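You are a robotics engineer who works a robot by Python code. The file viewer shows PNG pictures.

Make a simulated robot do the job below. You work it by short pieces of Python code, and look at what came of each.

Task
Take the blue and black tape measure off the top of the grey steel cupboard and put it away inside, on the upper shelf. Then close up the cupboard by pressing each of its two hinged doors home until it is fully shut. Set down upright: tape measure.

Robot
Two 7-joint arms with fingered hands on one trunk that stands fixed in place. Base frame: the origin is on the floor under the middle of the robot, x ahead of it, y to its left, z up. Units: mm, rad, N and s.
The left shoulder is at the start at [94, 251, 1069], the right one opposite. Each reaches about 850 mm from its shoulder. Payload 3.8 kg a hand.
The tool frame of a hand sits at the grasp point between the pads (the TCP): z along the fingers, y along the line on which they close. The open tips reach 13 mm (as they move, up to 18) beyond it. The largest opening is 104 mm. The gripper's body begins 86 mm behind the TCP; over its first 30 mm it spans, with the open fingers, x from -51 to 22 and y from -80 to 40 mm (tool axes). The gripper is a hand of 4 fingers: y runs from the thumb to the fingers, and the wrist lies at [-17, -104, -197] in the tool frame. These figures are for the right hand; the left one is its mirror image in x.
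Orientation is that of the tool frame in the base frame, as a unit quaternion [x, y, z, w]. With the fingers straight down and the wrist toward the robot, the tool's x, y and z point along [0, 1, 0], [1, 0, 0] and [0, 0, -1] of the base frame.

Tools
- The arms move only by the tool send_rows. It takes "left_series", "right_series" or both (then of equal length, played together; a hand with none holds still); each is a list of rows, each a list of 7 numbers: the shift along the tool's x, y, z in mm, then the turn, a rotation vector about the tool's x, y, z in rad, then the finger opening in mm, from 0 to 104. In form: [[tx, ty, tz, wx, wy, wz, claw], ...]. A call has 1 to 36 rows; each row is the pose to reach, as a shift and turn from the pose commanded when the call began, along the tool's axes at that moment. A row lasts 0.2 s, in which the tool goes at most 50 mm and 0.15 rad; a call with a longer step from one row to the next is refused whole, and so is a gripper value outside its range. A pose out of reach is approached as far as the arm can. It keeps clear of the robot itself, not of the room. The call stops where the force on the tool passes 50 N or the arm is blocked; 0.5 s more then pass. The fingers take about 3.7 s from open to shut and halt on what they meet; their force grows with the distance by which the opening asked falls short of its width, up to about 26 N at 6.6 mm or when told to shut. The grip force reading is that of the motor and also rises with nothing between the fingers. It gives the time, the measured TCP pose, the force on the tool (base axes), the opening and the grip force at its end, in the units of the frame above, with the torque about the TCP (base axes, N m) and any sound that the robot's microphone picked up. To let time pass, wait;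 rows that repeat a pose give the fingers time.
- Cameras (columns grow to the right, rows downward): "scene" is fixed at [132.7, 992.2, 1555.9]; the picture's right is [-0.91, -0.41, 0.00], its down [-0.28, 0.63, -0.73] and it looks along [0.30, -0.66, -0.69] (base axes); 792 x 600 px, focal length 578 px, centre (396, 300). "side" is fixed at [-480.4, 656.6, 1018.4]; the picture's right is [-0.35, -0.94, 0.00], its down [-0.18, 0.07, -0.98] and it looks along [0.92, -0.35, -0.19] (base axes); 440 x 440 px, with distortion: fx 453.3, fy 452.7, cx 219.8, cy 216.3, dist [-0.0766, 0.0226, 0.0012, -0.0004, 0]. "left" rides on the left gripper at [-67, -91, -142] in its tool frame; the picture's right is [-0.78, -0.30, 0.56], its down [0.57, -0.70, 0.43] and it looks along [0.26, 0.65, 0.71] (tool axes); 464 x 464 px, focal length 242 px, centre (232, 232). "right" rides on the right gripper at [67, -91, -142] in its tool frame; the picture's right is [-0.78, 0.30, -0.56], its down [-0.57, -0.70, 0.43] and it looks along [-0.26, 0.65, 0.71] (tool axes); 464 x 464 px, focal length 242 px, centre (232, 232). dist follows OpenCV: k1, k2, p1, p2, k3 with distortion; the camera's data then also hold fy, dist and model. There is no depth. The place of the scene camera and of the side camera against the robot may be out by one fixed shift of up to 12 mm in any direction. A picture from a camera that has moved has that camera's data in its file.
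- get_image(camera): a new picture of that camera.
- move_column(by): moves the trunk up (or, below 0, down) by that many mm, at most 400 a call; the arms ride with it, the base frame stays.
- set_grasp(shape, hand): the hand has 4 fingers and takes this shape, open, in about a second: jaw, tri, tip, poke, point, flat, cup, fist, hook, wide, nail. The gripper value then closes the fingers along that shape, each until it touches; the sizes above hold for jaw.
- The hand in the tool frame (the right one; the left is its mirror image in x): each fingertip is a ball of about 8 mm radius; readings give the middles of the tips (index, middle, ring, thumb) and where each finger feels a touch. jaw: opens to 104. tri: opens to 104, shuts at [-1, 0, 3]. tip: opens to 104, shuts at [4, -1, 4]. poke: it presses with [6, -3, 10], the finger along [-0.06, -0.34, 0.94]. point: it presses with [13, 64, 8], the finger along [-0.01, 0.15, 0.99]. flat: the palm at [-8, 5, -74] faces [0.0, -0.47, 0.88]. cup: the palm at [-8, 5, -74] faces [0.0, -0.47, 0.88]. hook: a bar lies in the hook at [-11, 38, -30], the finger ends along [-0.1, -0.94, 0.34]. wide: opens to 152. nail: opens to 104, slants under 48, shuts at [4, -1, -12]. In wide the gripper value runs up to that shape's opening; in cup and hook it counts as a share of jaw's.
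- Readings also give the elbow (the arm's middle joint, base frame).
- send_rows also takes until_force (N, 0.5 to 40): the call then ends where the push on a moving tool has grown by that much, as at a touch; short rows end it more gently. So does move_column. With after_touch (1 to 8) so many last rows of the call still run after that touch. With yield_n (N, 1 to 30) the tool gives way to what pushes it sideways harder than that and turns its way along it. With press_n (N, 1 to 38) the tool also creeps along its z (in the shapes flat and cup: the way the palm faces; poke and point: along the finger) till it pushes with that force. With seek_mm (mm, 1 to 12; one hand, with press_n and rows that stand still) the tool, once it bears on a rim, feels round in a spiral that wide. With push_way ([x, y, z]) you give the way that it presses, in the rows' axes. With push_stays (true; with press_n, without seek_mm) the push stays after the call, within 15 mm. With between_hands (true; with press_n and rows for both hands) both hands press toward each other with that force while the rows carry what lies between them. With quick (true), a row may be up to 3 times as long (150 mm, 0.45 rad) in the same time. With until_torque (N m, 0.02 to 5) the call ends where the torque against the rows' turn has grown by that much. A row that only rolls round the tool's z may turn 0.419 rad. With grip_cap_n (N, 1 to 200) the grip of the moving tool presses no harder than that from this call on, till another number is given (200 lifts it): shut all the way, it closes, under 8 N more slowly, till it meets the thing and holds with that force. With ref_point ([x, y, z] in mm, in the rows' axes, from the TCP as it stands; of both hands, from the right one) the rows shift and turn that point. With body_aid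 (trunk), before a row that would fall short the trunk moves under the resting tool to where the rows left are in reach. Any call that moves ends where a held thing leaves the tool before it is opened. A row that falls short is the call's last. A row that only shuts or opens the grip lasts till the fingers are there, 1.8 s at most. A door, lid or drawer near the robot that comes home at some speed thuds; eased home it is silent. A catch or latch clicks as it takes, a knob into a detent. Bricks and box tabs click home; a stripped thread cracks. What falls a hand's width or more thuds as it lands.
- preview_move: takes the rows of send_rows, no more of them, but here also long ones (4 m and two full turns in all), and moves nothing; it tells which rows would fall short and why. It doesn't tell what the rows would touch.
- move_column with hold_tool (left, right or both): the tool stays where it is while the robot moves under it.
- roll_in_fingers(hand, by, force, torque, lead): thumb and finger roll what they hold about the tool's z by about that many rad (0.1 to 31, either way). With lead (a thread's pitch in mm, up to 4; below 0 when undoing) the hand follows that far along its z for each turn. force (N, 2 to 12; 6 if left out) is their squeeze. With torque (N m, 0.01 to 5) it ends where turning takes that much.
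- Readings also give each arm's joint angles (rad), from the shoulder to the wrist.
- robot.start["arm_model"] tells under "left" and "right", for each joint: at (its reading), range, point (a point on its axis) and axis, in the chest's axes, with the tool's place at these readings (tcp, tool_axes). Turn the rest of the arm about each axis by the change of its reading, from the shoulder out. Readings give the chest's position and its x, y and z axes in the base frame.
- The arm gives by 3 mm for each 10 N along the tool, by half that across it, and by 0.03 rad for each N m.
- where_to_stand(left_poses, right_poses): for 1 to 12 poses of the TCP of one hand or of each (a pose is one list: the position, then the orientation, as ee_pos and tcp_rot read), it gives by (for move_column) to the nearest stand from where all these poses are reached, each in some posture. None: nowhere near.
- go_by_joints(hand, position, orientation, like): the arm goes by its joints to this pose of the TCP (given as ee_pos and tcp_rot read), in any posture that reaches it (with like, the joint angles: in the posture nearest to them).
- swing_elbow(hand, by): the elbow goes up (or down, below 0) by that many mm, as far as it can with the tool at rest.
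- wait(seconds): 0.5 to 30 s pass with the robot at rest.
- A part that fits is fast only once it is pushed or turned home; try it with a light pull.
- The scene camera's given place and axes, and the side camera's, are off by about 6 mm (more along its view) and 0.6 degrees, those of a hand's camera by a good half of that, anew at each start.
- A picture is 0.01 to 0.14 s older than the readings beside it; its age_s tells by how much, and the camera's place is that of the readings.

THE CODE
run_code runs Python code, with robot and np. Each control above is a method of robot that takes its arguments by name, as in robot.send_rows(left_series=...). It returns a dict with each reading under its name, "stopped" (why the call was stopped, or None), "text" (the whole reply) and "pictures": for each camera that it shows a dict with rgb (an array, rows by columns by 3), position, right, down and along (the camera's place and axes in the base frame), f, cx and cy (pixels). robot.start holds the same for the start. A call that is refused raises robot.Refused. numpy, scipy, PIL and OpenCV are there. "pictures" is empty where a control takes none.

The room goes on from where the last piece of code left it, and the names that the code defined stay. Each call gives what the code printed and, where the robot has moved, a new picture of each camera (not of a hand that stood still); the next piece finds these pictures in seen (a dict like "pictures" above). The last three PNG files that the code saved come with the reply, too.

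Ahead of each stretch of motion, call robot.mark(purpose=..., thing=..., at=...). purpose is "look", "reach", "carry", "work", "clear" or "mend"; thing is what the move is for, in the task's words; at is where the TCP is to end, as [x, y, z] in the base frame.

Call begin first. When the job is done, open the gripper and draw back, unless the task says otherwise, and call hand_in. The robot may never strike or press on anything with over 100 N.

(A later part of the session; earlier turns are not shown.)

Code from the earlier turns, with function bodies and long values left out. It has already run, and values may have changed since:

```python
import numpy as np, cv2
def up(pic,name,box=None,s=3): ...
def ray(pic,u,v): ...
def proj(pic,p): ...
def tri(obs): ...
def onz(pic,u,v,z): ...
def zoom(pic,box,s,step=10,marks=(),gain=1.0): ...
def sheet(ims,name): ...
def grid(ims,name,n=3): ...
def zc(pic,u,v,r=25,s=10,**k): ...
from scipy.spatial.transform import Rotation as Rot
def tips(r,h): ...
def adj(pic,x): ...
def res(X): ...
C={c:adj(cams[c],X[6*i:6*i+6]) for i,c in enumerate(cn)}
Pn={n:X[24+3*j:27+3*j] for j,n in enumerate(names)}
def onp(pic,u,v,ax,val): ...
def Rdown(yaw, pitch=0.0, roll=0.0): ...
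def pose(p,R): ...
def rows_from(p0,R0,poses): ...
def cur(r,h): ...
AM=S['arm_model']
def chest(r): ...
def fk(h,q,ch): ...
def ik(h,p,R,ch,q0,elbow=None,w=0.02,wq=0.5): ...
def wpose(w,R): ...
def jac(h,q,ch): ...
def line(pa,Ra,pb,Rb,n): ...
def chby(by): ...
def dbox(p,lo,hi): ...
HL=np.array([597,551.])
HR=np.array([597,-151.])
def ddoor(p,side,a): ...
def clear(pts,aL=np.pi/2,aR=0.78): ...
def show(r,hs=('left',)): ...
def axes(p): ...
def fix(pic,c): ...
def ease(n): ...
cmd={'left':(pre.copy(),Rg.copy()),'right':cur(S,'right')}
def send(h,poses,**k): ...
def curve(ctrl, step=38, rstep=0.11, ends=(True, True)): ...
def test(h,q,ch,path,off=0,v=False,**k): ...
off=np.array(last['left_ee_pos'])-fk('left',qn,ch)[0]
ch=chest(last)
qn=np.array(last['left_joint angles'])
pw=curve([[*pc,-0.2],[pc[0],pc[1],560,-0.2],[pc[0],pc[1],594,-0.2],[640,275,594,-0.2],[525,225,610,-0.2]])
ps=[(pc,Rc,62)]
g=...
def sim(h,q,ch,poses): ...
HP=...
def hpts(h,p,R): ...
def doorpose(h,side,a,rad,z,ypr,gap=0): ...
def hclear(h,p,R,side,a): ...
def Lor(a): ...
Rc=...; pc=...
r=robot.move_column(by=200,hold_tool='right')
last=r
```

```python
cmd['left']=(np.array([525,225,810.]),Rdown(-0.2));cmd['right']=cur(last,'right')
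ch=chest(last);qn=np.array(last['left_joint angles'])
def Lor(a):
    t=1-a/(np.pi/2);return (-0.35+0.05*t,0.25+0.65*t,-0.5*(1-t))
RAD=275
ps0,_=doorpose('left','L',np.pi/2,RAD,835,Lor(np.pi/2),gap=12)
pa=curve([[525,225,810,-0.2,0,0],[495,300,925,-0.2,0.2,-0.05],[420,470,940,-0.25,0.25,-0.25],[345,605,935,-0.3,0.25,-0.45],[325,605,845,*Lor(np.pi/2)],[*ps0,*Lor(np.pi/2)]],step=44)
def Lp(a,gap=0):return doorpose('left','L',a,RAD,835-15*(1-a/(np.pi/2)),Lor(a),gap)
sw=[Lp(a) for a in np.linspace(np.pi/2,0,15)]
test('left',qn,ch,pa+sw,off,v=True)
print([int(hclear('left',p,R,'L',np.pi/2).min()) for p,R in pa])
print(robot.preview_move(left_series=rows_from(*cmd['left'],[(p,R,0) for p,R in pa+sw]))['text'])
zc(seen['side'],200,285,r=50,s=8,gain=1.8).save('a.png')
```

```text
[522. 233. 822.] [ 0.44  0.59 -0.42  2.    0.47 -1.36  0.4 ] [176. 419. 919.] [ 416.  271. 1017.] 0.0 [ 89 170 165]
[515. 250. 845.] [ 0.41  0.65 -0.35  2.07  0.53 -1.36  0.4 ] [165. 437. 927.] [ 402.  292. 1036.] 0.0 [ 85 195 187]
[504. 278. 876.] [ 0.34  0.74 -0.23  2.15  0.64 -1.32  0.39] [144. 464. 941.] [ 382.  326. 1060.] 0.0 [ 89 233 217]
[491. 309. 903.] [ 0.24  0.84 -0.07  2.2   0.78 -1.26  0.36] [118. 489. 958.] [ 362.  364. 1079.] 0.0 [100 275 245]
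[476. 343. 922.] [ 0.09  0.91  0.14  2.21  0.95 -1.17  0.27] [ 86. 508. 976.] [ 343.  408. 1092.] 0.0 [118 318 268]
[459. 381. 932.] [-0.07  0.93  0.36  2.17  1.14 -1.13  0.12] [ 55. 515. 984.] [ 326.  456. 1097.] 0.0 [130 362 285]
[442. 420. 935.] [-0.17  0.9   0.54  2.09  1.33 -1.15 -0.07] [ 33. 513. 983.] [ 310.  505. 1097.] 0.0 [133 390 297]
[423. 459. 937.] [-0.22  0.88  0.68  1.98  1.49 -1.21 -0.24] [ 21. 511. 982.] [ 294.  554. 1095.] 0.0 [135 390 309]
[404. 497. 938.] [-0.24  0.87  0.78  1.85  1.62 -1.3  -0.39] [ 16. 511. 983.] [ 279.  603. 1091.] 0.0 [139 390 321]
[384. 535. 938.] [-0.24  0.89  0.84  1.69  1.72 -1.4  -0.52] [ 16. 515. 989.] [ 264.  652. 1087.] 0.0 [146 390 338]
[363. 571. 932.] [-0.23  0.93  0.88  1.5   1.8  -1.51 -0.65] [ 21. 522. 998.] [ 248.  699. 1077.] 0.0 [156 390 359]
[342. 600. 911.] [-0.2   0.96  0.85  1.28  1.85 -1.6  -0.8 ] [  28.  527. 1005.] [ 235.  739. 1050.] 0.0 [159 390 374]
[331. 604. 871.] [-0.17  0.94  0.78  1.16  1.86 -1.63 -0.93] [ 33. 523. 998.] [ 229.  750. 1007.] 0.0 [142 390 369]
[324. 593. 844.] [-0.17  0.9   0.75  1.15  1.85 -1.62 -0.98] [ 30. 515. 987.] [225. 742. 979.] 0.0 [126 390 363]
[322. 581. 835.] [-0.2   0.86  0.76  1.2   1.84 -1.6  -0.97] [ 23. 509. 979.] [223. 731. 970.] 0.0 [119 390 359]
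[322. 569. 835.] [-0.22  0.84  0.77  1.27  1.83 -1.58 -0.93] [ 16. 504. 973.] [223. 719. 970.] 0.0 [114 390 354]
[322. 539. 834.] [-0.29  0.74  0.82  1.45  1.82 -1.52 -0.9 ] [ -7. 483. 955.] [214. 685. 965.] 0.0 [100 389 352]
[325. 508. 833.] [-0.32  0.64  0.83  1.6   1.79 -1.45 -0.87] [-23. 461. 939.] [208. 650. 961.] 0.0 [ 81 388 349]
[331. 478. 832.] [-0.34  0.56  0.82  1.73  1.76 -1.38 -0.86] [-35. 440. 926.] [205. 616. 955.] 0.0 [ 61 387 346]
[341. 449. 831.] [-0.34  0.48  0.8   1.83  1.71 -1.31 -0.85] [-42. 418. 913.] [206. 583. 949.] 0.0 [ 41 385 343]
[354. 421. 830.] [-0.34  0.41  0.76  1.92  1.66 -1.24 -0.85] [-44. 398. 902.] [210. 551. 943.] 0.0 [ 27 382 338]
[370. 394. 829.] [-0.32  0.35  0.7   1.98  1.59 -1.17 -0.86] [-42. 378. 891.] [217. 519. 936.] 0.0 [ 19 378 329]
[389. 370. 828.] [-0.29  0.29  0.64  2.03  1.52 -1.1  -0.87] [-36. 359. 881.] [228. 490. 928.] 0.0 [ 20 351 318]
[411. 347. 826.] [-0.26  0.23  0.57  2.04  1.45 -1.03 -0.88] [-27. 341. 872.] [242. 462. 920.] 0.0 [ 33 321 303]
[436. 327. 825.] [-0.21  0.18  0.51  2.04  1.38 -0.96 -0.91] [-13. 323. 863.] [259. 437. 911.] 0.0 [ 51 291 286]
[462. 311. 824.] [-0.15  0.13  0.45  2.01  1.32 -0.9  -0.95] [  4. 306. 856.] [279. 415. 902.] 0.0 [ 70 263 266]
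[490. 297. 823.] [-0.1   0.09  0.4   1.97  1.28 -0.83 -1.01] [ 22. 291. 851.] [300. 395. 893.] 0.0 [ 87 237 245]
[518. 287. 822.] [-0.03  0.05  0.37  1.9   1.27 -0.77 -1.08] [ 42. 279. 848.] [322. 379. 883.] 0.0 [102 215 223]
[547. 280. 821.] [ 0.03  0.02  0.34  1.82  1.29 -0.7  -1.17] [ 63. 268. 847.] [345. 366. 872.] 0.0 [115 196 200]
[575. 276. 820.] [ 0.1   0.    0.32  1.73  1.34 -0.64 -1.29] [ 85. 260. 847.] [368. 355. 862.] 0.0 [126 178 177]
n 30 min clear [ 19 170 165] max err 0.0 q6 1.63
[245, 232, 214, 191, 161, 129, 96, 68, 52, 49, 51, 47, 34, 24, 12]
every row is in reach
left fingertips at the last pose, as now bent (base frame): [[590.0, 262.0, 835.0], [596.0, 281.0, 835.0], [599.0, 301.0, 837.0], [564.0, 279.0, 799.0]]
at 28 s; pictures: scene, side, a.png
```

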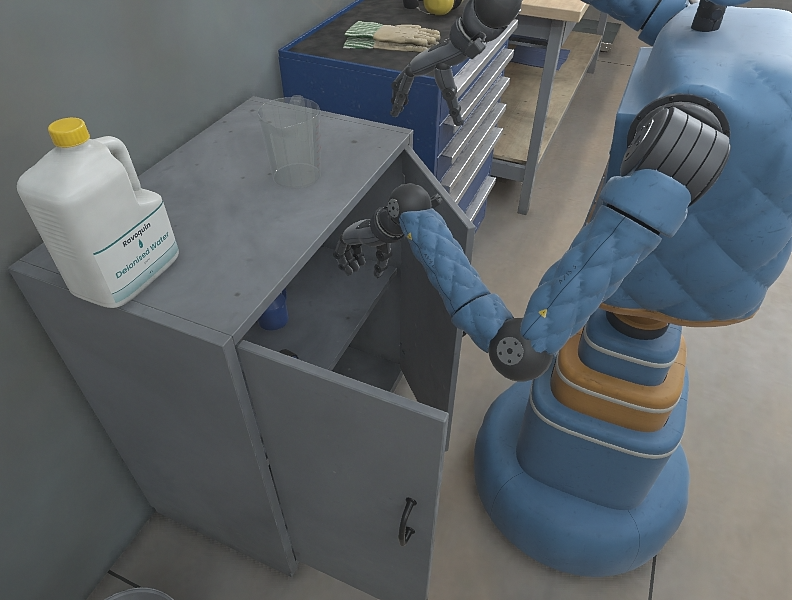

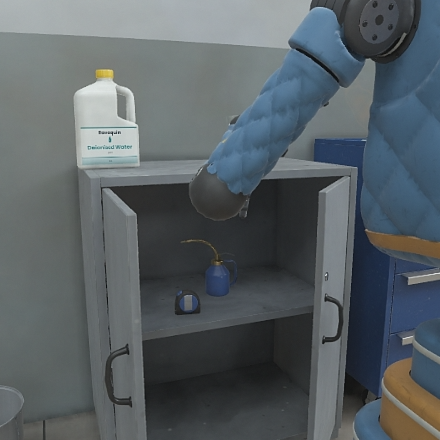

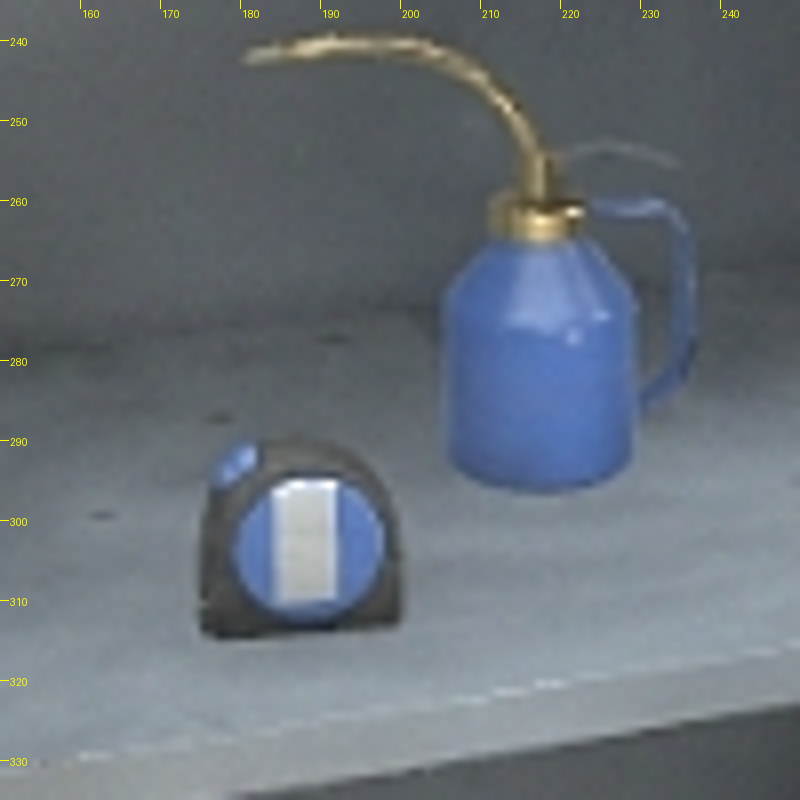

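```python
robot.mark(purpose='reach',thing='left door of the cupboard',at=ps0.tolist())
r=send('left',[(p,R,max(0,29-5*(i+1))) for i,(p,R) in enumerate(pa)]);show(r);last=r
```

```text
stopped: None t 31.6
{'left_ee_pos': [321.8, 581.3, 834.8], 'left_tcp_rot': [0.806, 0.526, -0.13, 0.239], 'left_wrist_force': [-0.6, -0.1, 0.5], 'left_moment': [-0.01, 0.01, 0.0], 'left_gripper_width': 0.0, 'left_grip_force': 3.0, 'left_shape': 'jaw', 'left_fingertips': [[-7.4, 3.8, 4.8], [11.1, 2.7, 3.1], [30.0, 4.8, 1.5], [0.3, -7.2, 3.5]], 'left_joint angles': [-0.195, 0.862, 0.763, 1.204, 1.836, -1.599, -0.97], 'left_elbow': [22.6, 507.4, 979.1], "left joints allow a turn about the tool's z of": [0.698, -3.84]}
{'trunk travel left (down, up)': [-323.0, 433.0], 'chest position': [44.6, 2.3, 1172.6], 'chest axes': [[0.9935, -0.0002, -0.1136], [0.0, 1.0, -0.0019], [0.1136, 0.0019, 0.9935]]}
at 32 s; pictures: scene, left, side
```

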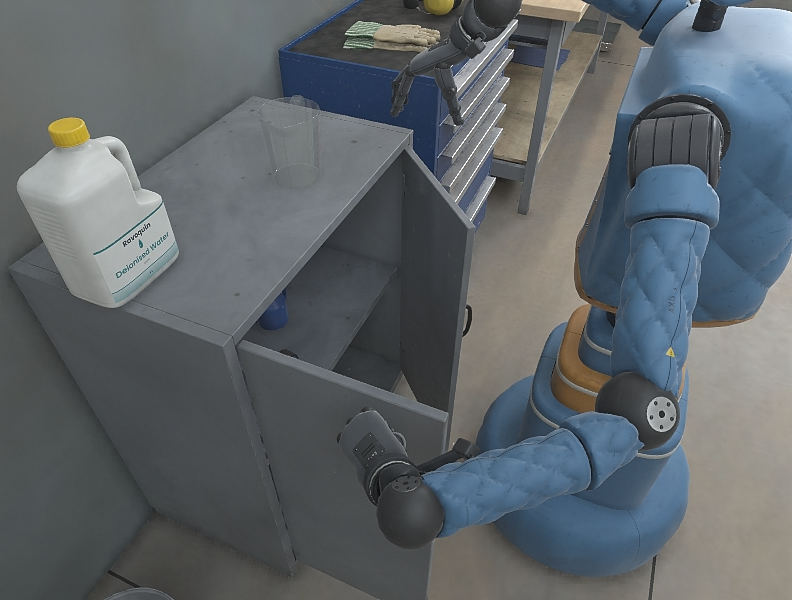

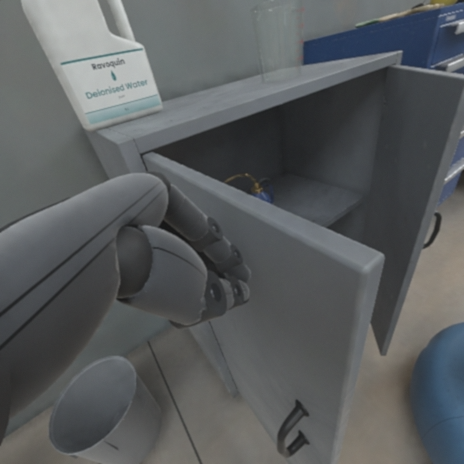

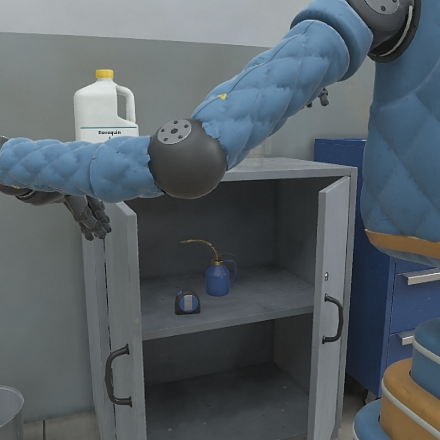

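```python
def prof(total,n):
    w=np.minimum(1,np.minimum((np.arange(n)+1.5)/7,(n-np.arange(n))/7));return np.cumsum(w)/w.sum()*total
s=prof(12+RAD*(np.pi/2-0.1),26)-12
ps=[(*Lp(np.pi/2-max(0,x)/RAD,max(0,-x)),0) for x in s]
robot.mark(purpose='work',thing='left door of the cupboard',at=Lp(0)[0].tolist())
r=send('left',ps);show(r);last=r
```

```text
stopped: None t 37.1
{'left_ee_pos': [550.9, 278.5, 821.3], 'left_tcp_rot': [0.736, 0.534, 0.236, 0.344], 'left_wrist_force': [0.2, -0.2, -0.8], 'left_moment': [0.03, -0.02, 0.02], 'left_gripper_width': 0.0, 'left_grip_force': 2.7, 'left_shape': 'jaw', 'left_fingertips': [[-7.4, 3.8, 4.8], [11.1, 2.7, 3.1], [30.0, 4.8, 1.5], [0.8, -7.4, 2.4]], 'left_joint angles': [-0.014, 0.225, 0.161, 1.81, 1.377, -0.475, -1.098], 'left_elbow': [52.8, 326.8, 854.6], "left joints allow a turn about the tool's z of": [5.061, -0.349]}
{'trunk travel left (down, up)': [-323.0, 433.0], 'chest position': [44.4, 1.1, 1172.5], 'chest axes': [[0.9935, -0.0001, -0.1138], [0.0, 1.0, -0.0009], [0.1138, 0.0009, 0.9935]], 'heard': 'click'}
at 37 s; pictures: scene, left, side
```

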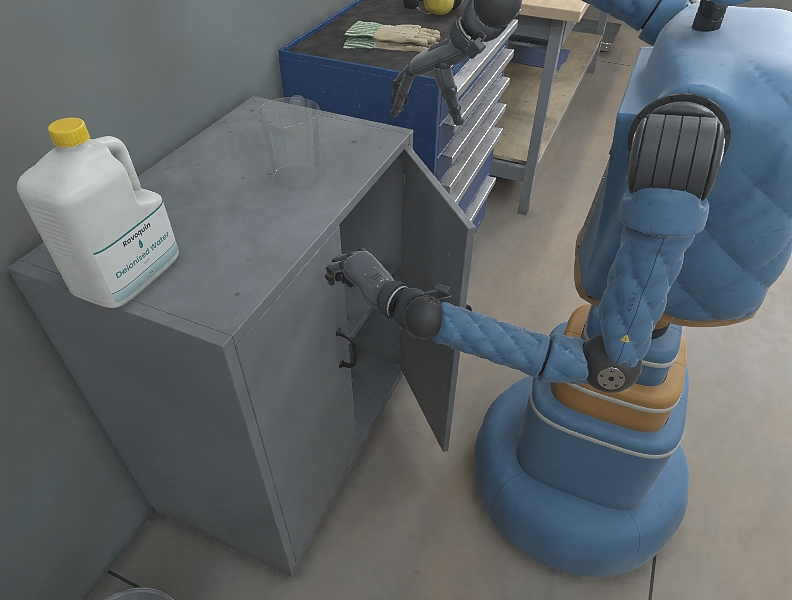

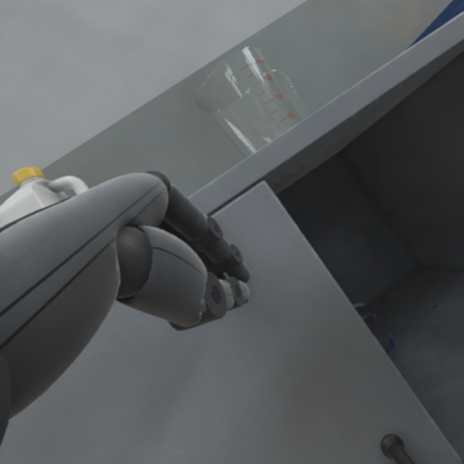

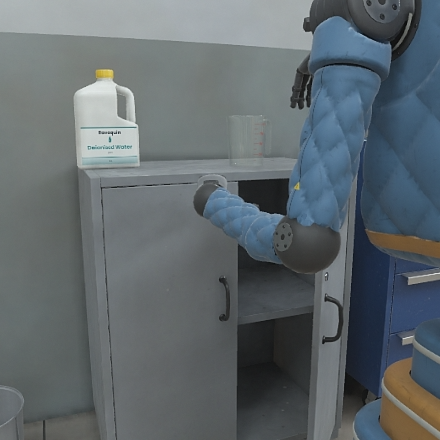

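```python
L4=fix(seen['left'],'lf')
mk=[proj(L4,[x,201,873]) for x in(597,587,577)]+[proj(L4,[597,y,z]) for y in(150,250) for z in(875,897.5)]
mk2=[proj(C['sc'],[x,201,873]) for x in(597,587,577)]
sheet([zc(L4,265,182,r=45,s=8,gain=1.6,marks=mk),zc(seen['scene'],335,228,r=30,s=12,gain=1.6,marks=mk2)],'a.png')
```

```text
at 37 s; pictures: a.png
```

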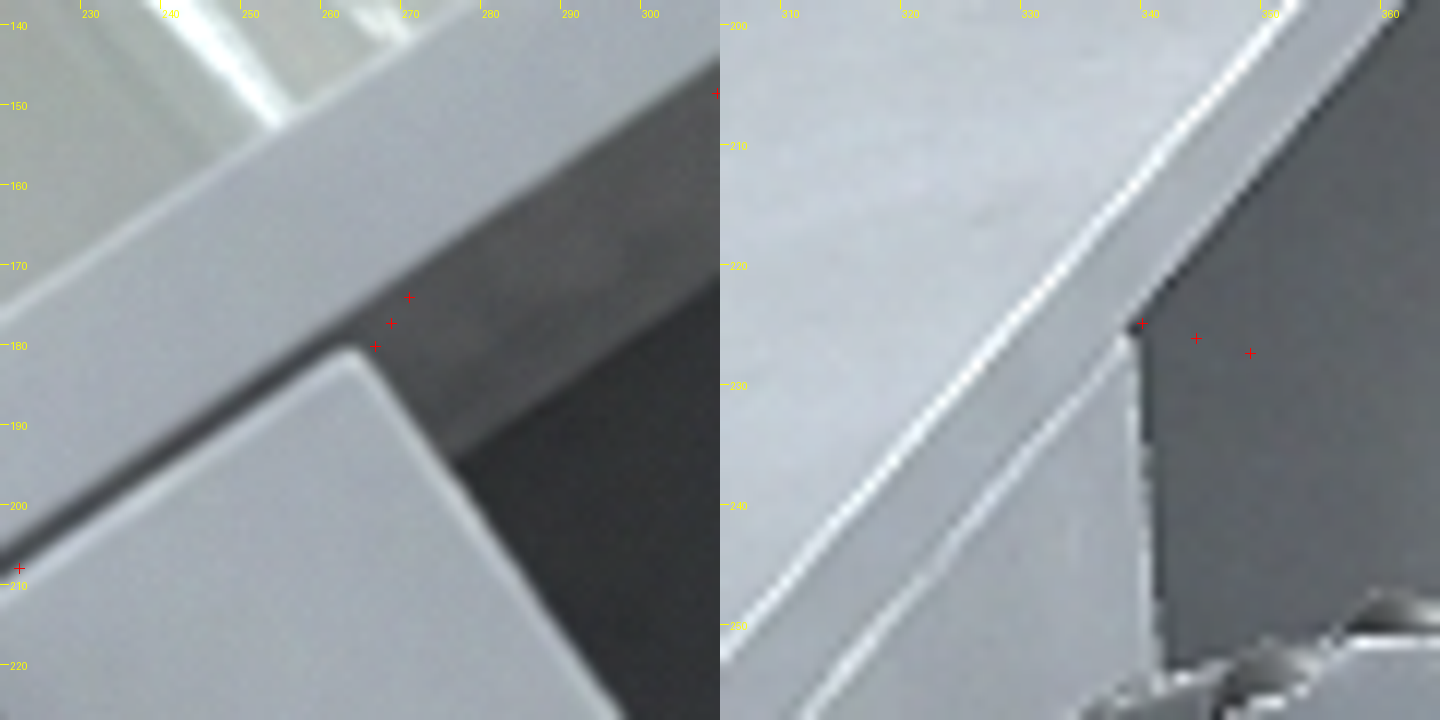

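```python
pc,Rc=cmd['left']
xs=[5,10,15,20,23,26,29,32,35,38,41,44]
r=send('left',[(pc+[x,0,0],Rc,0) for x in xs],until_force=8);show(r);last=r
```

```text
stopped: stopped in row 9 (left hand): the force on the tool changed by as much as was asked; the commanded pose now lies on the row's line, as far along as the tool got t 39.3
{'left_ee_pos': [576.5, 278.2, 821.6], 'left_tcp_rot': [0.735, 0.534, 0.237, 0.344], 'left_wrist_force': [-4.4, -0.2, 0.9], 'left_moment': [-0.01, -0.04, 0.09], 'left_gripper_width': 0.0, 'left_grip_force': 3.0, 'left_shape': 'jaw', 'left_fingertips': [[-7.4, 3.8, 4.8], [11.1, 2.7, 3.1], [29.2, 1.3, -1.6], [0.8, -7.4, 2.4]], 'left_touch': [None, None, [33.6, 18.4, -4.6], None], 'left_joint angles': [0.068, 0.229, 0.14, 1.73, 1.368, -0.469, -1.098], 'left_elbow': [76.6, 328.5, 855.9], "left joints allow a turn about the tool's z of": [5.061, -0.349]}
{'trunk travel left (down, up)': [-323.0, 433.0], 'chest position': [44.1, 1.1, 1172.5], 'chest axes': [[0.9935, -0.0002, -0.1135], [0.0001, 1.0, -0.0009], [0.1135, 0.0009, 0.9935]], 'stopped in row 9 (left hand)': "the force on the tool changed by as much as was asked; the commanded pose now lies on the row's line, as far along as the tool got"}
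at 39 s; pictures: scene, left, side
```

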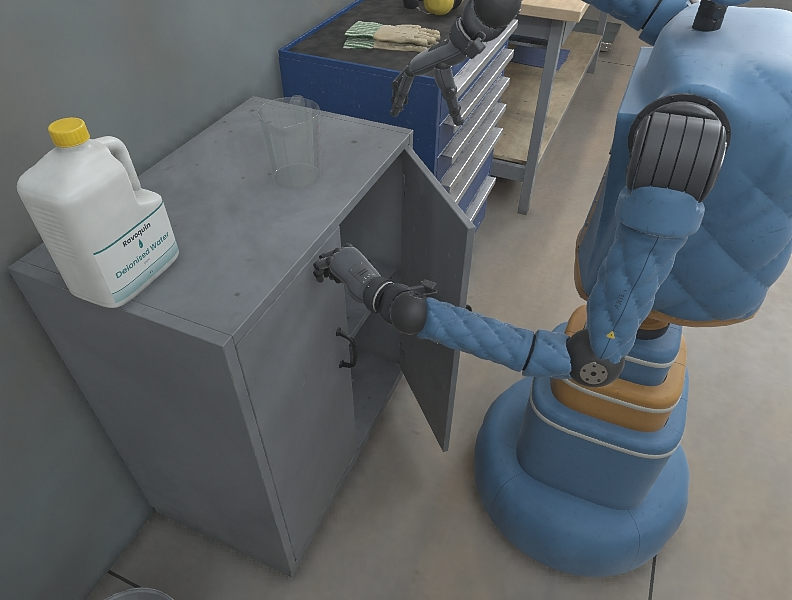

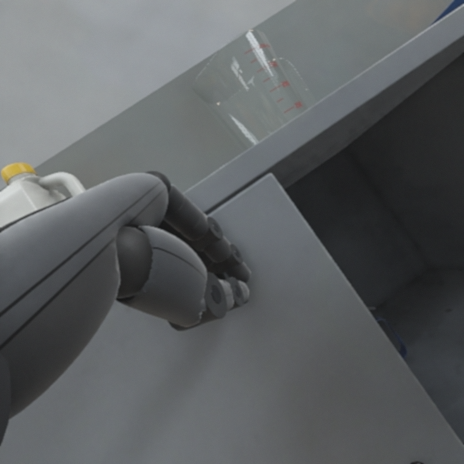

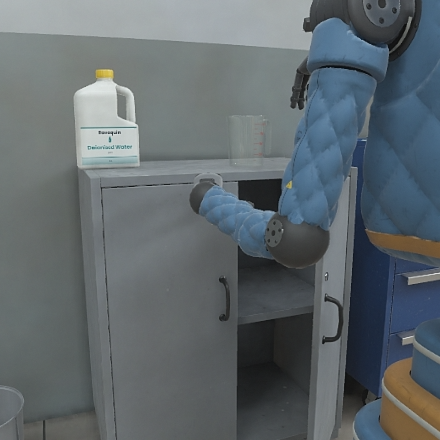

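```python
ch=chest(last);pc,Rc=cmd['left'];o0=Lor(0.1)
pw=curve([[*pc,*o0],[500,290,826,*o0],[420,400,860,-0.2,0.7,-0.05]],step=28)
test('left',last['left_joint angles'],ch,pw,off,v=True,aL=0)
aR=np.arctan2(HR[0]-Pn['RTipOut'][0],Pn['RTipOut'][1]-HR[1]);print(aR)
RR=265
def Ror(a):
    t=1-a/aR;return (0.4-0.25*t,0.45+0.55*t,0.25*(1-t))
def Rp(a,gap=0):return doorpose('right','R',a,RR,832-10*(1-a/aR),Ror(a),gap)
pr,Rr=cmd['right'];pr0=Rp(aR,14)[0];pr1=Rp(aR,50)[0]
par=curve([[*pr,0,0,0],[410,5,1010,0.2,0.15,0.1],[pr1[0],pr1[1],850,*Ror(aR)],[*pr0,*Ror(aR)]],step=17,rstep=0.06)
qr=[2.025, 0.08, -1.597, 1.765, -1.874, 1.583, -1.456]
swr=[Rp(a) for a in np.linspace(aR,0,8)]
test('right',qr,ch,par+swr,0,v=True,aL=0)
print([int(hclear('right',p,R,'R',aR).min()) for p,R in par])
print([hclear('right',*Rp(a),'R',a).tolist() for a in np.linspace(aR,0,4)])
print(robot.preview_move(left_series=rows_from(*cmd['left'],[(p,R,0) for p,R in pw]))['text'])
print(robot.preview_move(right_series=rows_from(*cmd['right'],[(p,R,0) for p,R in par+swr]))['text'])
```

```text
[568. 280. 822.] [ 0.04  0.23  0.15  1.75  1.36 -0.48 -1.08] [ 69. 328. 857.] [365. 365. 872.] 0.0 [180 200 180]
[551. 285. 824.] [-0.01  0.24  0.17  1.81  1.37 -0.48 -1.07] [ 52. 331. 858.] [348. 369. 875.] 0.0 [197 207 197]
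[528. 296. 827.] [-0.08  0.25  0.2   1.88  1.36 -0.49 -1.03] [ 30. 337. 861.] [325. 379. 881.] 0.0 [220 219 220]
[506. 309. 832.] [-0.15  0.27  0.25  1.94  1.36 -0.51 -0.99] [  9. 344. 866.] [304. 390. 889.] 0.0 [241 234 241]
[487. 325. 837.] [-0.21  0.29  0.3   2.    1.36 -0.53 -0.95] [ -9. 351. 872.] [285. 403. 898.] 0.0 [261 252 260]
[469. 342. 842.] [-0.26  0.31  0.36  2.05  1.36 -0.55 -0.9 ] [-25. 359. 879.] [267. 417. 908.] 0.0 [280 272 278]
[452. 360. 848.] [-0.32  0.33  0.42  2.08  1.37 -0.58 -0.86] [-39. 367. 886.] [251. 432. 919.] 0.0 [298 292 295]
[436. 379. 854.] [-0.36  0.36  0.48  2.11  1.38 -0.6  -0.82] [-52. 375. 895.] [235. 448. 931.] 0.0 [314 314 311]
[425. 393. 858.] [-0.4   0.37  0.53  2.13  1.4  -0.62 -0.8 ] [-61. 381. 901.] [226. 460. 939.] 0.0 [325 329 322]
[420. 400. 860.] [-0.41  0.38  0.55  2.13  1.41 -0.63 -0.79] [-64. 384. 904.] [221. 465. 943.] 0.0 [331 337 327]
n 10 min clear [180 200 180] max err 0.0 q6 0.63
0.7805779959624781
[ 469.   66. 1066.] [ 2.01  0.09 -1.61  1.79 -1.9   1.56 -1.45] [ 367. -252. 1275.] [ 364.   47. 1262.] 0.0 [427 338 381]
[ 463.   59. 1060.] [ 2.01  0.12 -1.62  1.86 -1.93  1.55 -1.42] [ 367. -262. 1272.] [ 354.   36. 1254.] 0.0 [429 331 379]
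[ 454.   50. 1050.] [ 1.99  0.17 -1.63  1.95 -1.98  1.53 -1.38] [ 368. -276. 1268.] [ 342.   20. 1241.] 0.0 [431 321 376]
[ 445.   42. 1040.] [ 1.98  0.21 -1.65  2.04 -2.03  1.52 -1.34] [ 368. -289. 1263.] [ 329.    5. 1228.] 0.0 [433 312 372]
[ 436.   34. 1029.] [ 1.96  0.24 -1.67  2.12 -2.1   1.5  -1.31] [ 368. -301. 1257.] [ 318.  -10. 1213.] 0.0 [436 302 369]
[ 428.   26. 1018.] [ 1.94  0.28 -1.7   2.19 -2.17  1.49 -1.27] [ 368. -312. 1249.] [ 306.  -24. 1198.] 0.0 [439 294 364]
[ 420.   19. 1005.] [ 1.92  0.31 -1.73  2.26 -2.25  1.47 -1.24] [ 368. -322. 1241.] [ 296.  -38. 1182.] 0.0 [441 285 359]
[412.  13. 993.] [ 1.89  0.34 -1.77  2.32 -2.34  1.47 -1.21] [ 368. -331. 1231.] [ 286.  -51. 1165.] 0.0 [444 277 352]
[405.   8. 979.] [ 1.86  0.36 -1.82  2.38 -2.44  1.46 -1.18] [ 368. -339. 1220.] [ 277.  -64. 1147.] 0.0 [446 269 345]
[399.   4. 965.] [ 1.83  0.38 -1.87  2.42 -2.56  1.45 -1.15] [ 368. -346. 1207.] [ 268.  -75. 1128.] 0.0 [448 261 338]
[393.   0. 951.] [ 1.81  0.39 -1.94  2.45 -2.67  1.44 -1.11] [ 367. -349. 1201.] [ 261.  -86. 1109.] 0.0 [449 253 332]
[388.  -2. 936.] [ 1.79  0.39 -2.02  2.47 -2.79  1.43 -1.06] [ 368. -351. 1193.] [ 254.  -95. 1089.] 0.0 [450 245 326]
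[383.  -4. 920.] [ 1.91  0.3  -2.22  2.47 -2.86  1.38 -0.86] [ 371. -326. 1225.] [ 248. -103. 1068.] 12.5 [450 238 328]
[379.  -5. 905.] [ 1.87  0.3  -2.28  2.47 -2.86  1.4  -0.83] [ 373. -325. 1210.] [ 241. -110. 1049.] 55.9 [452 233 320]
[376.  -5. 889.] [ 1.77  0.34 -2.28  2.47 -2.86  1.43 -0.88] [ 372. -338. 1178.] [ 234. -117. 1031.] 99.6 [456 231 311]
[374.  -4. 873.] [ 1.68  0.38 -2.28  2.47 -2.86  1.44 -0.93] [ 368. -350. 1150.] [ 227. -123. 1016.] 139.5 [460 230 305]
[375.  -1. 857.] [ 1.61  0.4  -2.28  2.45 -2.86  1.43 -0.97] [ 363. -358. 1129.] [ 223. -126. 1001.] 172.8 [462 228 301]
[379.   5. 843.] [ 1.56  0.41 -2.28  2.42 -2.86  1.41 -0.98] [ 360. -359. 1114.] [ 223. -125.  988.] 194.7 [458 222 295]
[384.  11. 835.] [ 1.54  0.4  -2.28  2.39 -2.86  1.39 -0.98] [ 361. -355. 1109.] [ 227. -121.  980.] 199.9 [450 213 290]
[387.  14. 832.] [ 1.54  0.38 -2.28  2.36 -2.86  1.38 -0.97] [ 362. -351. 1109.] [ 230. -117.  977.] 199.0 [445 207 286]
[397.  24. 832.] [ 1.56  0.34 -2.28  2.31 -2.86  1.36 -0.94] [ 367. -339. 1115.] [ 241. -107.  973.] 187.9 [429 192 278]
[418.  46. 831.] [ 1.56  0.22 -2.3   2.22 -2.86  1.46 -0.88] [ 375. -299. 1114.] [245. -79. 959.] 187.7 [406 166 264]
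[442.  65. 829.] [ 1.56  0.11 -2.31  2.1  -2.86  1.54 -0.84] [ 378. -264. 1112.] [253. -52. 942.] 183.0 [381 136 253]
[467.  81. 828.] [ 1.64 -0.1  -2.44  1.95 -2.86  1.57 -0.66] [ 378. -202. 1135.] [269. -24. 920.] 142.7 [348  99 251]
[494.  94. 826.] [ 1.57 -0.13 -2.41  1.8  -2.86  1.62 -0.72] [ 373. -191. 1113.] [285.   2. 901.] 149.8 [319  66 238]
[522. 104. 825.] [ 1.48 -0.14 -2.35  1.66 -2.86  1.64 -0.8 ] [ 366. -186. 1087.] [298.  25. 886.] 171.7 [296  38 228]
[551. 110. 823.] [ 1.4  -0.17 -2.31  1.51 -2.86  1.65 -0.87] [ 357. -177. 1065.] [312.  46. 870.] 192.9 [273  12 220]
[580. 114. 822.] [ 1.36 -0.25 -2.36  1.31 -2.86  1.64 -0.84] [ 346. -152. 1055.] [335.  65. 850.] 184.8 [243 -17 207]
n 28 min clear [243 -17 207] max err 199.9 q6 1.65
[186, 178, 166, 155, 144, 132, 121, 109, 97, 85, 74, 62, 52, 44, 38, 36, 34, 22, 13, 8]
[[0, 5, 12, 17, -6, 6, 34, 36, 60, 91, 80, 122, 127, 171], [0, 2, 6, 15, 0, 5, 38, 38, 63, 98, 84, 127, 140, 176], [1, 0, 2, 13, 7, 6, 44, 41, 64, 103, 89, 132, 155, 181], [3, 0, 0, 12, 17, 10, 53, 46, 63, 105, 94, 136, 164, 184]]
every row is in reach
left fingertips at the last pose, as now bent (base frame): [[425.0, 394.0, 859.0], [428.0, 411.0, 858.0], [429.0, 431.0, 859.0], [417.0, 402.0, 853.0]]
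right hand would fall short: row 13, 14, 15, 16, 17, 18, 19, 20, 21, 22, 23, 24, 25, 26, 27, 28 (row 13: joint 4, 5 at its end (1 is at the shoulder); short by 5.0 mm and 0.017 rad; another posture of the arm reaches the last pose; with body_aid the robot looks for a place from which the rows are in reach)
right fingertips at the last pose, as now bent (base frame): [[611.0, 130.0, 872.0], [616.0, 108.0, 873.0], [617.0, 83.0, 875.0], [548.0, 109.0, 773.0]]
at 39 s; pictures: scene, side
```

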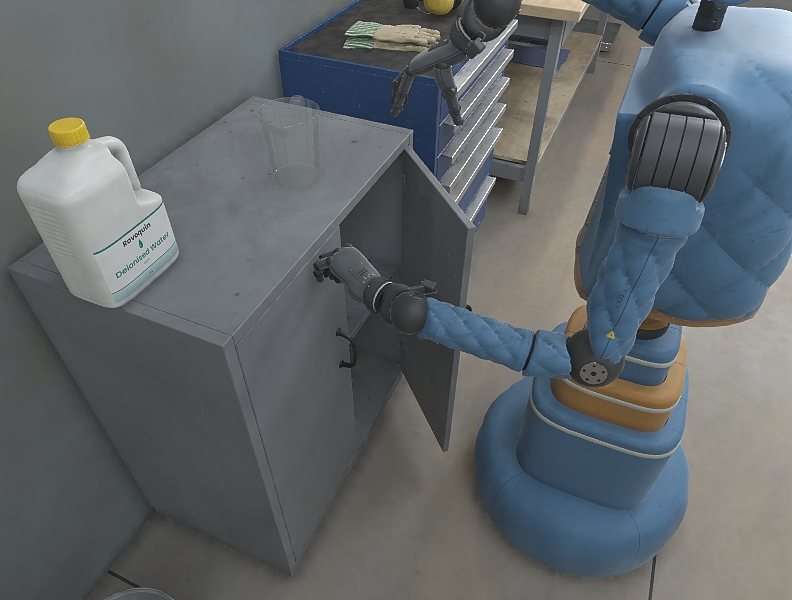

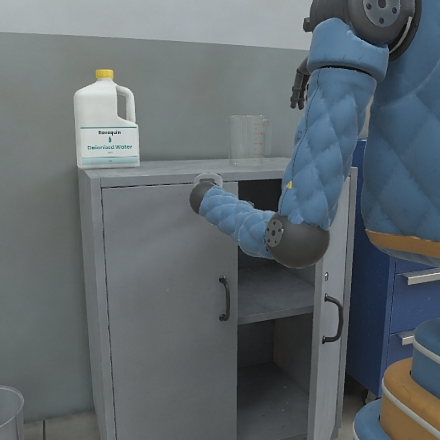

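```python
robot.mark(purpose='clear',thing='left door of the cupboard',at=[420,400,860])
r=send('left',[(p,R,0 if i<1 else 104) for i,(p,R) in enumerate(pw)]);show(r);last=r
ch=chest(last);qr=np.array(qr)
for tg,ypr,el in(([405,-15,975],(0.3,0.35,0.15),[130,-500,960]),([400,-20,985],(0.3,0.35,0.15),[180,-520,1030])):
    tg=np.array(tg,float);Rt=Rdown(*ypr)
    q1,e,pts=ik('right',tg,Rt,ch,np.array([0.5,0.9,-0.9,2.3,-0.8,1.0,-1.0]),el);print(q1.round(2),e)
    for t in np.linspace(0,1,9):
        P,Q,pts,_=fk('right',qr+(q1-qr)*t,ch);print(P.round(),Q[:,2].round(2),pts[3].round(),pts[5].round(),clear(pts,aL=0),hclear('right',P,Q,'R',aR).min())
    par=curve([[*tg,*ypr],[pr1[0]-5,pr1[1]-5,900,*Ror(aR)],[pr1[0],pr1[1],840,*Ror(aR)],[*pr0,*Ror(aR)]],step=30,rstep=0.06)
    test('right',q1,ch,par+swr,0,v=True,aL=0)
```

```text
stopped: None t 41.8
{'left_ee_pos': [422.6, 403.0, 858.7], 'left_tcp_rot': [0.734, 0.585, 0.197, 0.283], 'left_wrist_force': [0.3, 0.9, -0.8], 'left_moment': [0.0, 0.05, 0.02], 'left_gripper_width': 103.7, 'left_grip_force': 0.0, 'left_shape': 'jaw', 'left_fingertips': [[-12.3, 59.9, 2.7], [10.9, 59.9, 4.3], [35.0, 60.0, 0.4], [-0.4, -60.0, 0.9]], 'left_joint angles': [-0.412, 0.4, 0.55, 2.117, 1.435, -0.625, -0.803], 'left_elbow': [-61.3, 389.8, 903.9], "left joints allow a turn about the tool's z of": [3.665, -0.698]}
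{'trunk travel left (down, up)': [-323.0, 433.0], 'chest position': [43.9, 1.5, 1172.6], 'chest axes': [[0.9936, -0.0001, -0.1133], [0.0, 1.0, -0.0012], [0.1133, 0.0012, 0.9936]]}
[ 1.18  0.53 -1.34  2.5  -2.86  1.62 -1.75] 0.3251943664505952
[ 468.   68. 1074.] [-0. -0. -1.] [ 365. -247. 1279.] [ 363.   52. 1271.] [433, 346, 388] 193
[ 466.   59. 1051.] [ 0.02  0.01 -1.  ] [ 374. -265. 1247.] [ 359.   33. 1246.] [421, 323, 364] 170
[ 462.   51. 1031.] [ 0.04  0.03 -1.  ] [ 379. -284. 1214.] [ 352.   14. 1222.] [413, 302, 339] 148
[ 456.   42. 1014.] [ 0.07  0.06 -1.  ] [ 380. -302. 1181.] [ 343.   -5. 1200.] [411, 284, 318] 129
[448.  34. 999.] [ 0.11  0.09 -0.99] [ 376. -319. 1149.] [ 331.  -25. 1180.] [413, 271, 302] 114
[439.  24. 988.] [ 0.15  0.13 -0.98] [ 367. -337. 1117.] [ 316.  -46. 1161.] [420, 262, 293] 103
[429.  12. 980.] [ 0.19  0.17 -0.97] [ 355. -355. 1087.] [ 300.  -66. 1145.] [431, 259, 291] 95
[417.  -0. 976.] [ 0.23  0.21 -0.95] [ 339. -372. 1060.] [ 282.  -87. 1131.] [447, 262, 296] 94
[405. -15. 975.] [ 0.28  0.24 -0.93] [ 320. -389. 1035.] [ 262. -108. 1120.] [466, 270, 308] 98
[400. -15. 967.] [ 1.4   0.57 -1.6   2.51 -2.86  1.53 -1.52] [ 337. -399. 1091.] [ 257. -112. 1109.] 0.3 [466 266 318]
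[389. -15. 949.] [ 1.59  0.56 -1.87  2.51 -2.86  1.45 -1.29] [ 347. -397. 1136.] [ 252. -118. 1086.] 34.3 [464 255 322]
[376. -15. 924.] [ 1.67  0.51 -2.1   2.51 -2.86  1.42 -1.11] [ 353. -388. 1153.] [ 242. -128. 1055.] 96.1 [465 246 319]
[364. -15. 898.] [ 1.71  0.45 -2.28  2.51 -2.86  1.46 -0.95] [ 361. -370. 1160.] [ 228. -137. 1027.] 154.1 [471 244 316]
[359. -13. 870.] [ 1.58  0.48 -2.28  2.51 -2.86  1.47 -1.02] [ 353. -381. 1123.] [ 213. -143. 1007.] 198.1 [481 247 314]
[368.  -5. 845.] [ 1.53  0.46 -2.28  2.48 -2.86  1.43 -1.03] [ 352. -375. 1107.] [ 210. -138.  994.] 211.4 [476 240 307]
[381.   8. 835.] [ 1.53  0.42 -2.28  2.41 -2.86  1.4  -0.99] [ 358. -361. 1107.] [ 222. -125.  982.] 205.3 [457 219 294]
[387.  14. 832.] [ 1.54  0.38 -2.28  2.36 -2.86  1.38 -0.97] [ 362. -351. 1109.] [ 230. -117.  977.] 199.5 [445 207 287]
[397.  24. 832.] [ 1.56  0.34 -2.28  2.31 -2.86  1.36 -0.94] [ 367. -339. 1115.] [ 241. -107.  974.] 188.3 [429 192 278]
[418.  46. 831.] [ 1.56  0.22 -2.3   2.22 -2.86  1.46 -0.88] [ 375. -299. 1114.] [245. -79. 959.] 188.1 [406 166 265]
[442.  65. 829.] [ 1.56  0.11 -2.31  2.1  -2.86  1.53 -0.84] [ 378. -264. 1112.] [253. -52. 942.] 183.5 [381 136 253]
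[467.  81. 828.] [ 1.64 -0.1  -2.44  1.95 -2.86  1.57 -0.66] [ 378. -202. 1135.] [269. -24. 921.] 143.8 [349 100 251]
[494.  94. 826.] [ 1.57 -0.13 -2.41  1.8  -2.86  1.62 -0.71] [ 373. -190. 1113.] [285.   2. 901.] 149.8 [319  66 238]
[522. 104. 825.] [ 1.48 -0.14 -2.35  1.66 -2.86  1.64 -0.8 ] [ 366. -186. 1087.] [298.  25. 886.] 171.5 [296  38 228]
[551. 110. 823.] [ 1.4  -0.16 -2.31  1.51 -2.86  1.65 -0.87] [ 357. -177. 1065.] [312.  46. 870.] 193.2 [273  12 220]
[580. 114. 822.] [ 1.36 -0.25 -2.36  1.31 -2.86  1.64 -0.84] [ 346. -152. 1055.] [334.  65. 850.] 185.3 [244 -17 207]
n 16 min clear [244 -17 207] max err 211.4 q6 1.65
[ 1.11  0.5  -1.24  2.51 -2.85  1.67 -1.83] 4.265644268710102
[ 468.   68. 1074.] [-0. -0. -1.] [ 365. -247. 1279.] [ 363.   52. 1271.] [433, 346, 388] 193
[ 462.   61. 1051.] [ 0.01  0.01 -1.  ] [ 375. -265. 1245.] [ 358.   34. 1247.] [422, 324, 363] 170
[ 456.   54. 1032.] [ 0.03  0.03 -1.  ] [ 380. -282. 1210.] [ 349.   15. 1225.] [416, 304, 337] 149
[ 449.   47. 1016.] [ 0.06  0.06 -1.  ] [ 380. -299. 1174.] [ 339.   -4. 1204.] [415, 289, 315] 132
[ 441.   38. 1004.] [ 0.09  0.1  -0.99] [ 376. -316. 1139.] [ 327.  -24. 1186.] [419, 277, 299] 119
[432.  28. 994.] [ 0.13  0.14 -0.98] [ 366. -333. 1105.] [ 313.  -45. 1169.] [426, 270, 290] 109
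[423.  15. 988.] [ 0.17  0.18 -0.97] [ 353. -350. 1073.] [ 297.  -67. 1154.] [438, 268, 288] 103
[413.   0. 985.] [ 0.22  0.21 -0.95] [ 335. -366. 1044.] [ 280.  -88. 1141.] [454, 271, 294] 103
[403. -18. 984.] [ 0.28  0.24 -0.93] [ 314. -382. 1018.] [ 261. -110. 1130.] [473, 280, 307] 108
[396. -20. 977.] [ 1.43  0.58 -1.58  2.51 -2.82  1.55 -1.51] [ 338. -402. 1099.] [ 260. -113. 1118.] 12.9 [469 272 322]
[388. -19. 961.] [ 1.64  0.56 -1.86  2.51 -2.86  1.46 -1.28] [ 347. -399. 1148.] [ 257. -118. 1096.] 23.2 [465 261 327]
[378. -18. 937.] [ 1.73  0.51 -2.09  2.51 -2.86  1.43 -1.09] [ 355. -385. 1171.] [ 249. -126. 1068.] 72.0 [464 249 324]
[368. -16. 914.] [ 1.79  0.42 -2.28  2.51 -2.86  1.45 -0.91] [ 364. -363. 1185.] [ 237. -133. 1041.] 124.2 [467 244 320]
[361. -15. 889.] [ 1.66  0.46 -2.28  2.51 -2.86  1.47 -0.98] [ 358. -375. 1146.] [ 223. -140. 1019.] 172.8 [475 245 315]
[360. -13. 864.] [ 1.57  0.48 -2.28  2.51 -2.86  1.46 -1.03] [ 352. -381. 1118.] [ 211. -143. 1005.] 203.1 [482 248 313]
[370.  -3. 843.] [ 1.53  0.46 -2.28  2.47 -2.86  1.43 -1.02] [ 353. -373. 1107.] [ 212. -136.  992.] 211.1 [474 237 305]
[381.   8. 834.] [ 1.53  0.41 -2.28  2.4  -2.86  1.4  -0.99] [ 358. -360. 1107.] [ 223. -124.  981.] 204.7 [455 218 293]
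[387.  14. 832.] [ 1.54  0.38 -2.28  2.36 -2.86  1.38 -0.97] [ 362. -351. 1109.] [ 230. -117.  977.] 199.4 [445 207 287]
[397.  24. 832.] [ 1.56  0.34 -2.28  2.31 -2.86  1.36 -0.94] [ 367. -339. 1115.] [ 241. -107.  974.] 188.3 [429 192 278]
[418.  46. 831.] [ 1.56  0.22 -2.3   2.22 -2.86  1.46 -0.88] [ 375. -299. 1114.] [245. -79. 959.] 188.1 [406 166 265]
[442.  65. 829.] [ 1.56  0.11 -2.31  2.1  -2.86  1.53 -0.84] [ 378. -264. 1112.] [253. -52. 942.] 183.5 [381 136 253]
[467.  81. 828.] [ 1.64 -0.1  -2.44  1.95 -2.86  1.57 -0.66] [ 378. -202. 1135.] [269. -24. 921.] 143.8 [349 100 251]
[494.  94. 826.] [ 1.57 -0.13 -2.41  1.8  -2.86  1.62 -0.71] [ 373. -190. 1113.] [285.   2. 901.] 149.8 [319  66 238]
[522. 104. 825.] [ 1.48 -0.14 -2.35  1.66 -2.86  1.64 -0.8 ] [ 366. -186. 1087.] [298.  25. 886.] 171.5 [296  38 228]
[551. 110. 823.] [ 1.4  -0.16 -2.31  1.51 -2.86  1.65 -0.87] [ 357. -177. 1065.] [312.  46. 870.] 193.2 [273  12 220]
[580. 114. 822.] [ 1.36 -0.25 -2.36  1.31 -2.86  1.64 -0.84] [ 346. -152. 1055.] [334.  65. 850.] 185.3 [244 -17 207]
n 17 min clear [244 -17 207] max err 211.1 q6 1.65
at 42 s; pictures: scene, left, side
```

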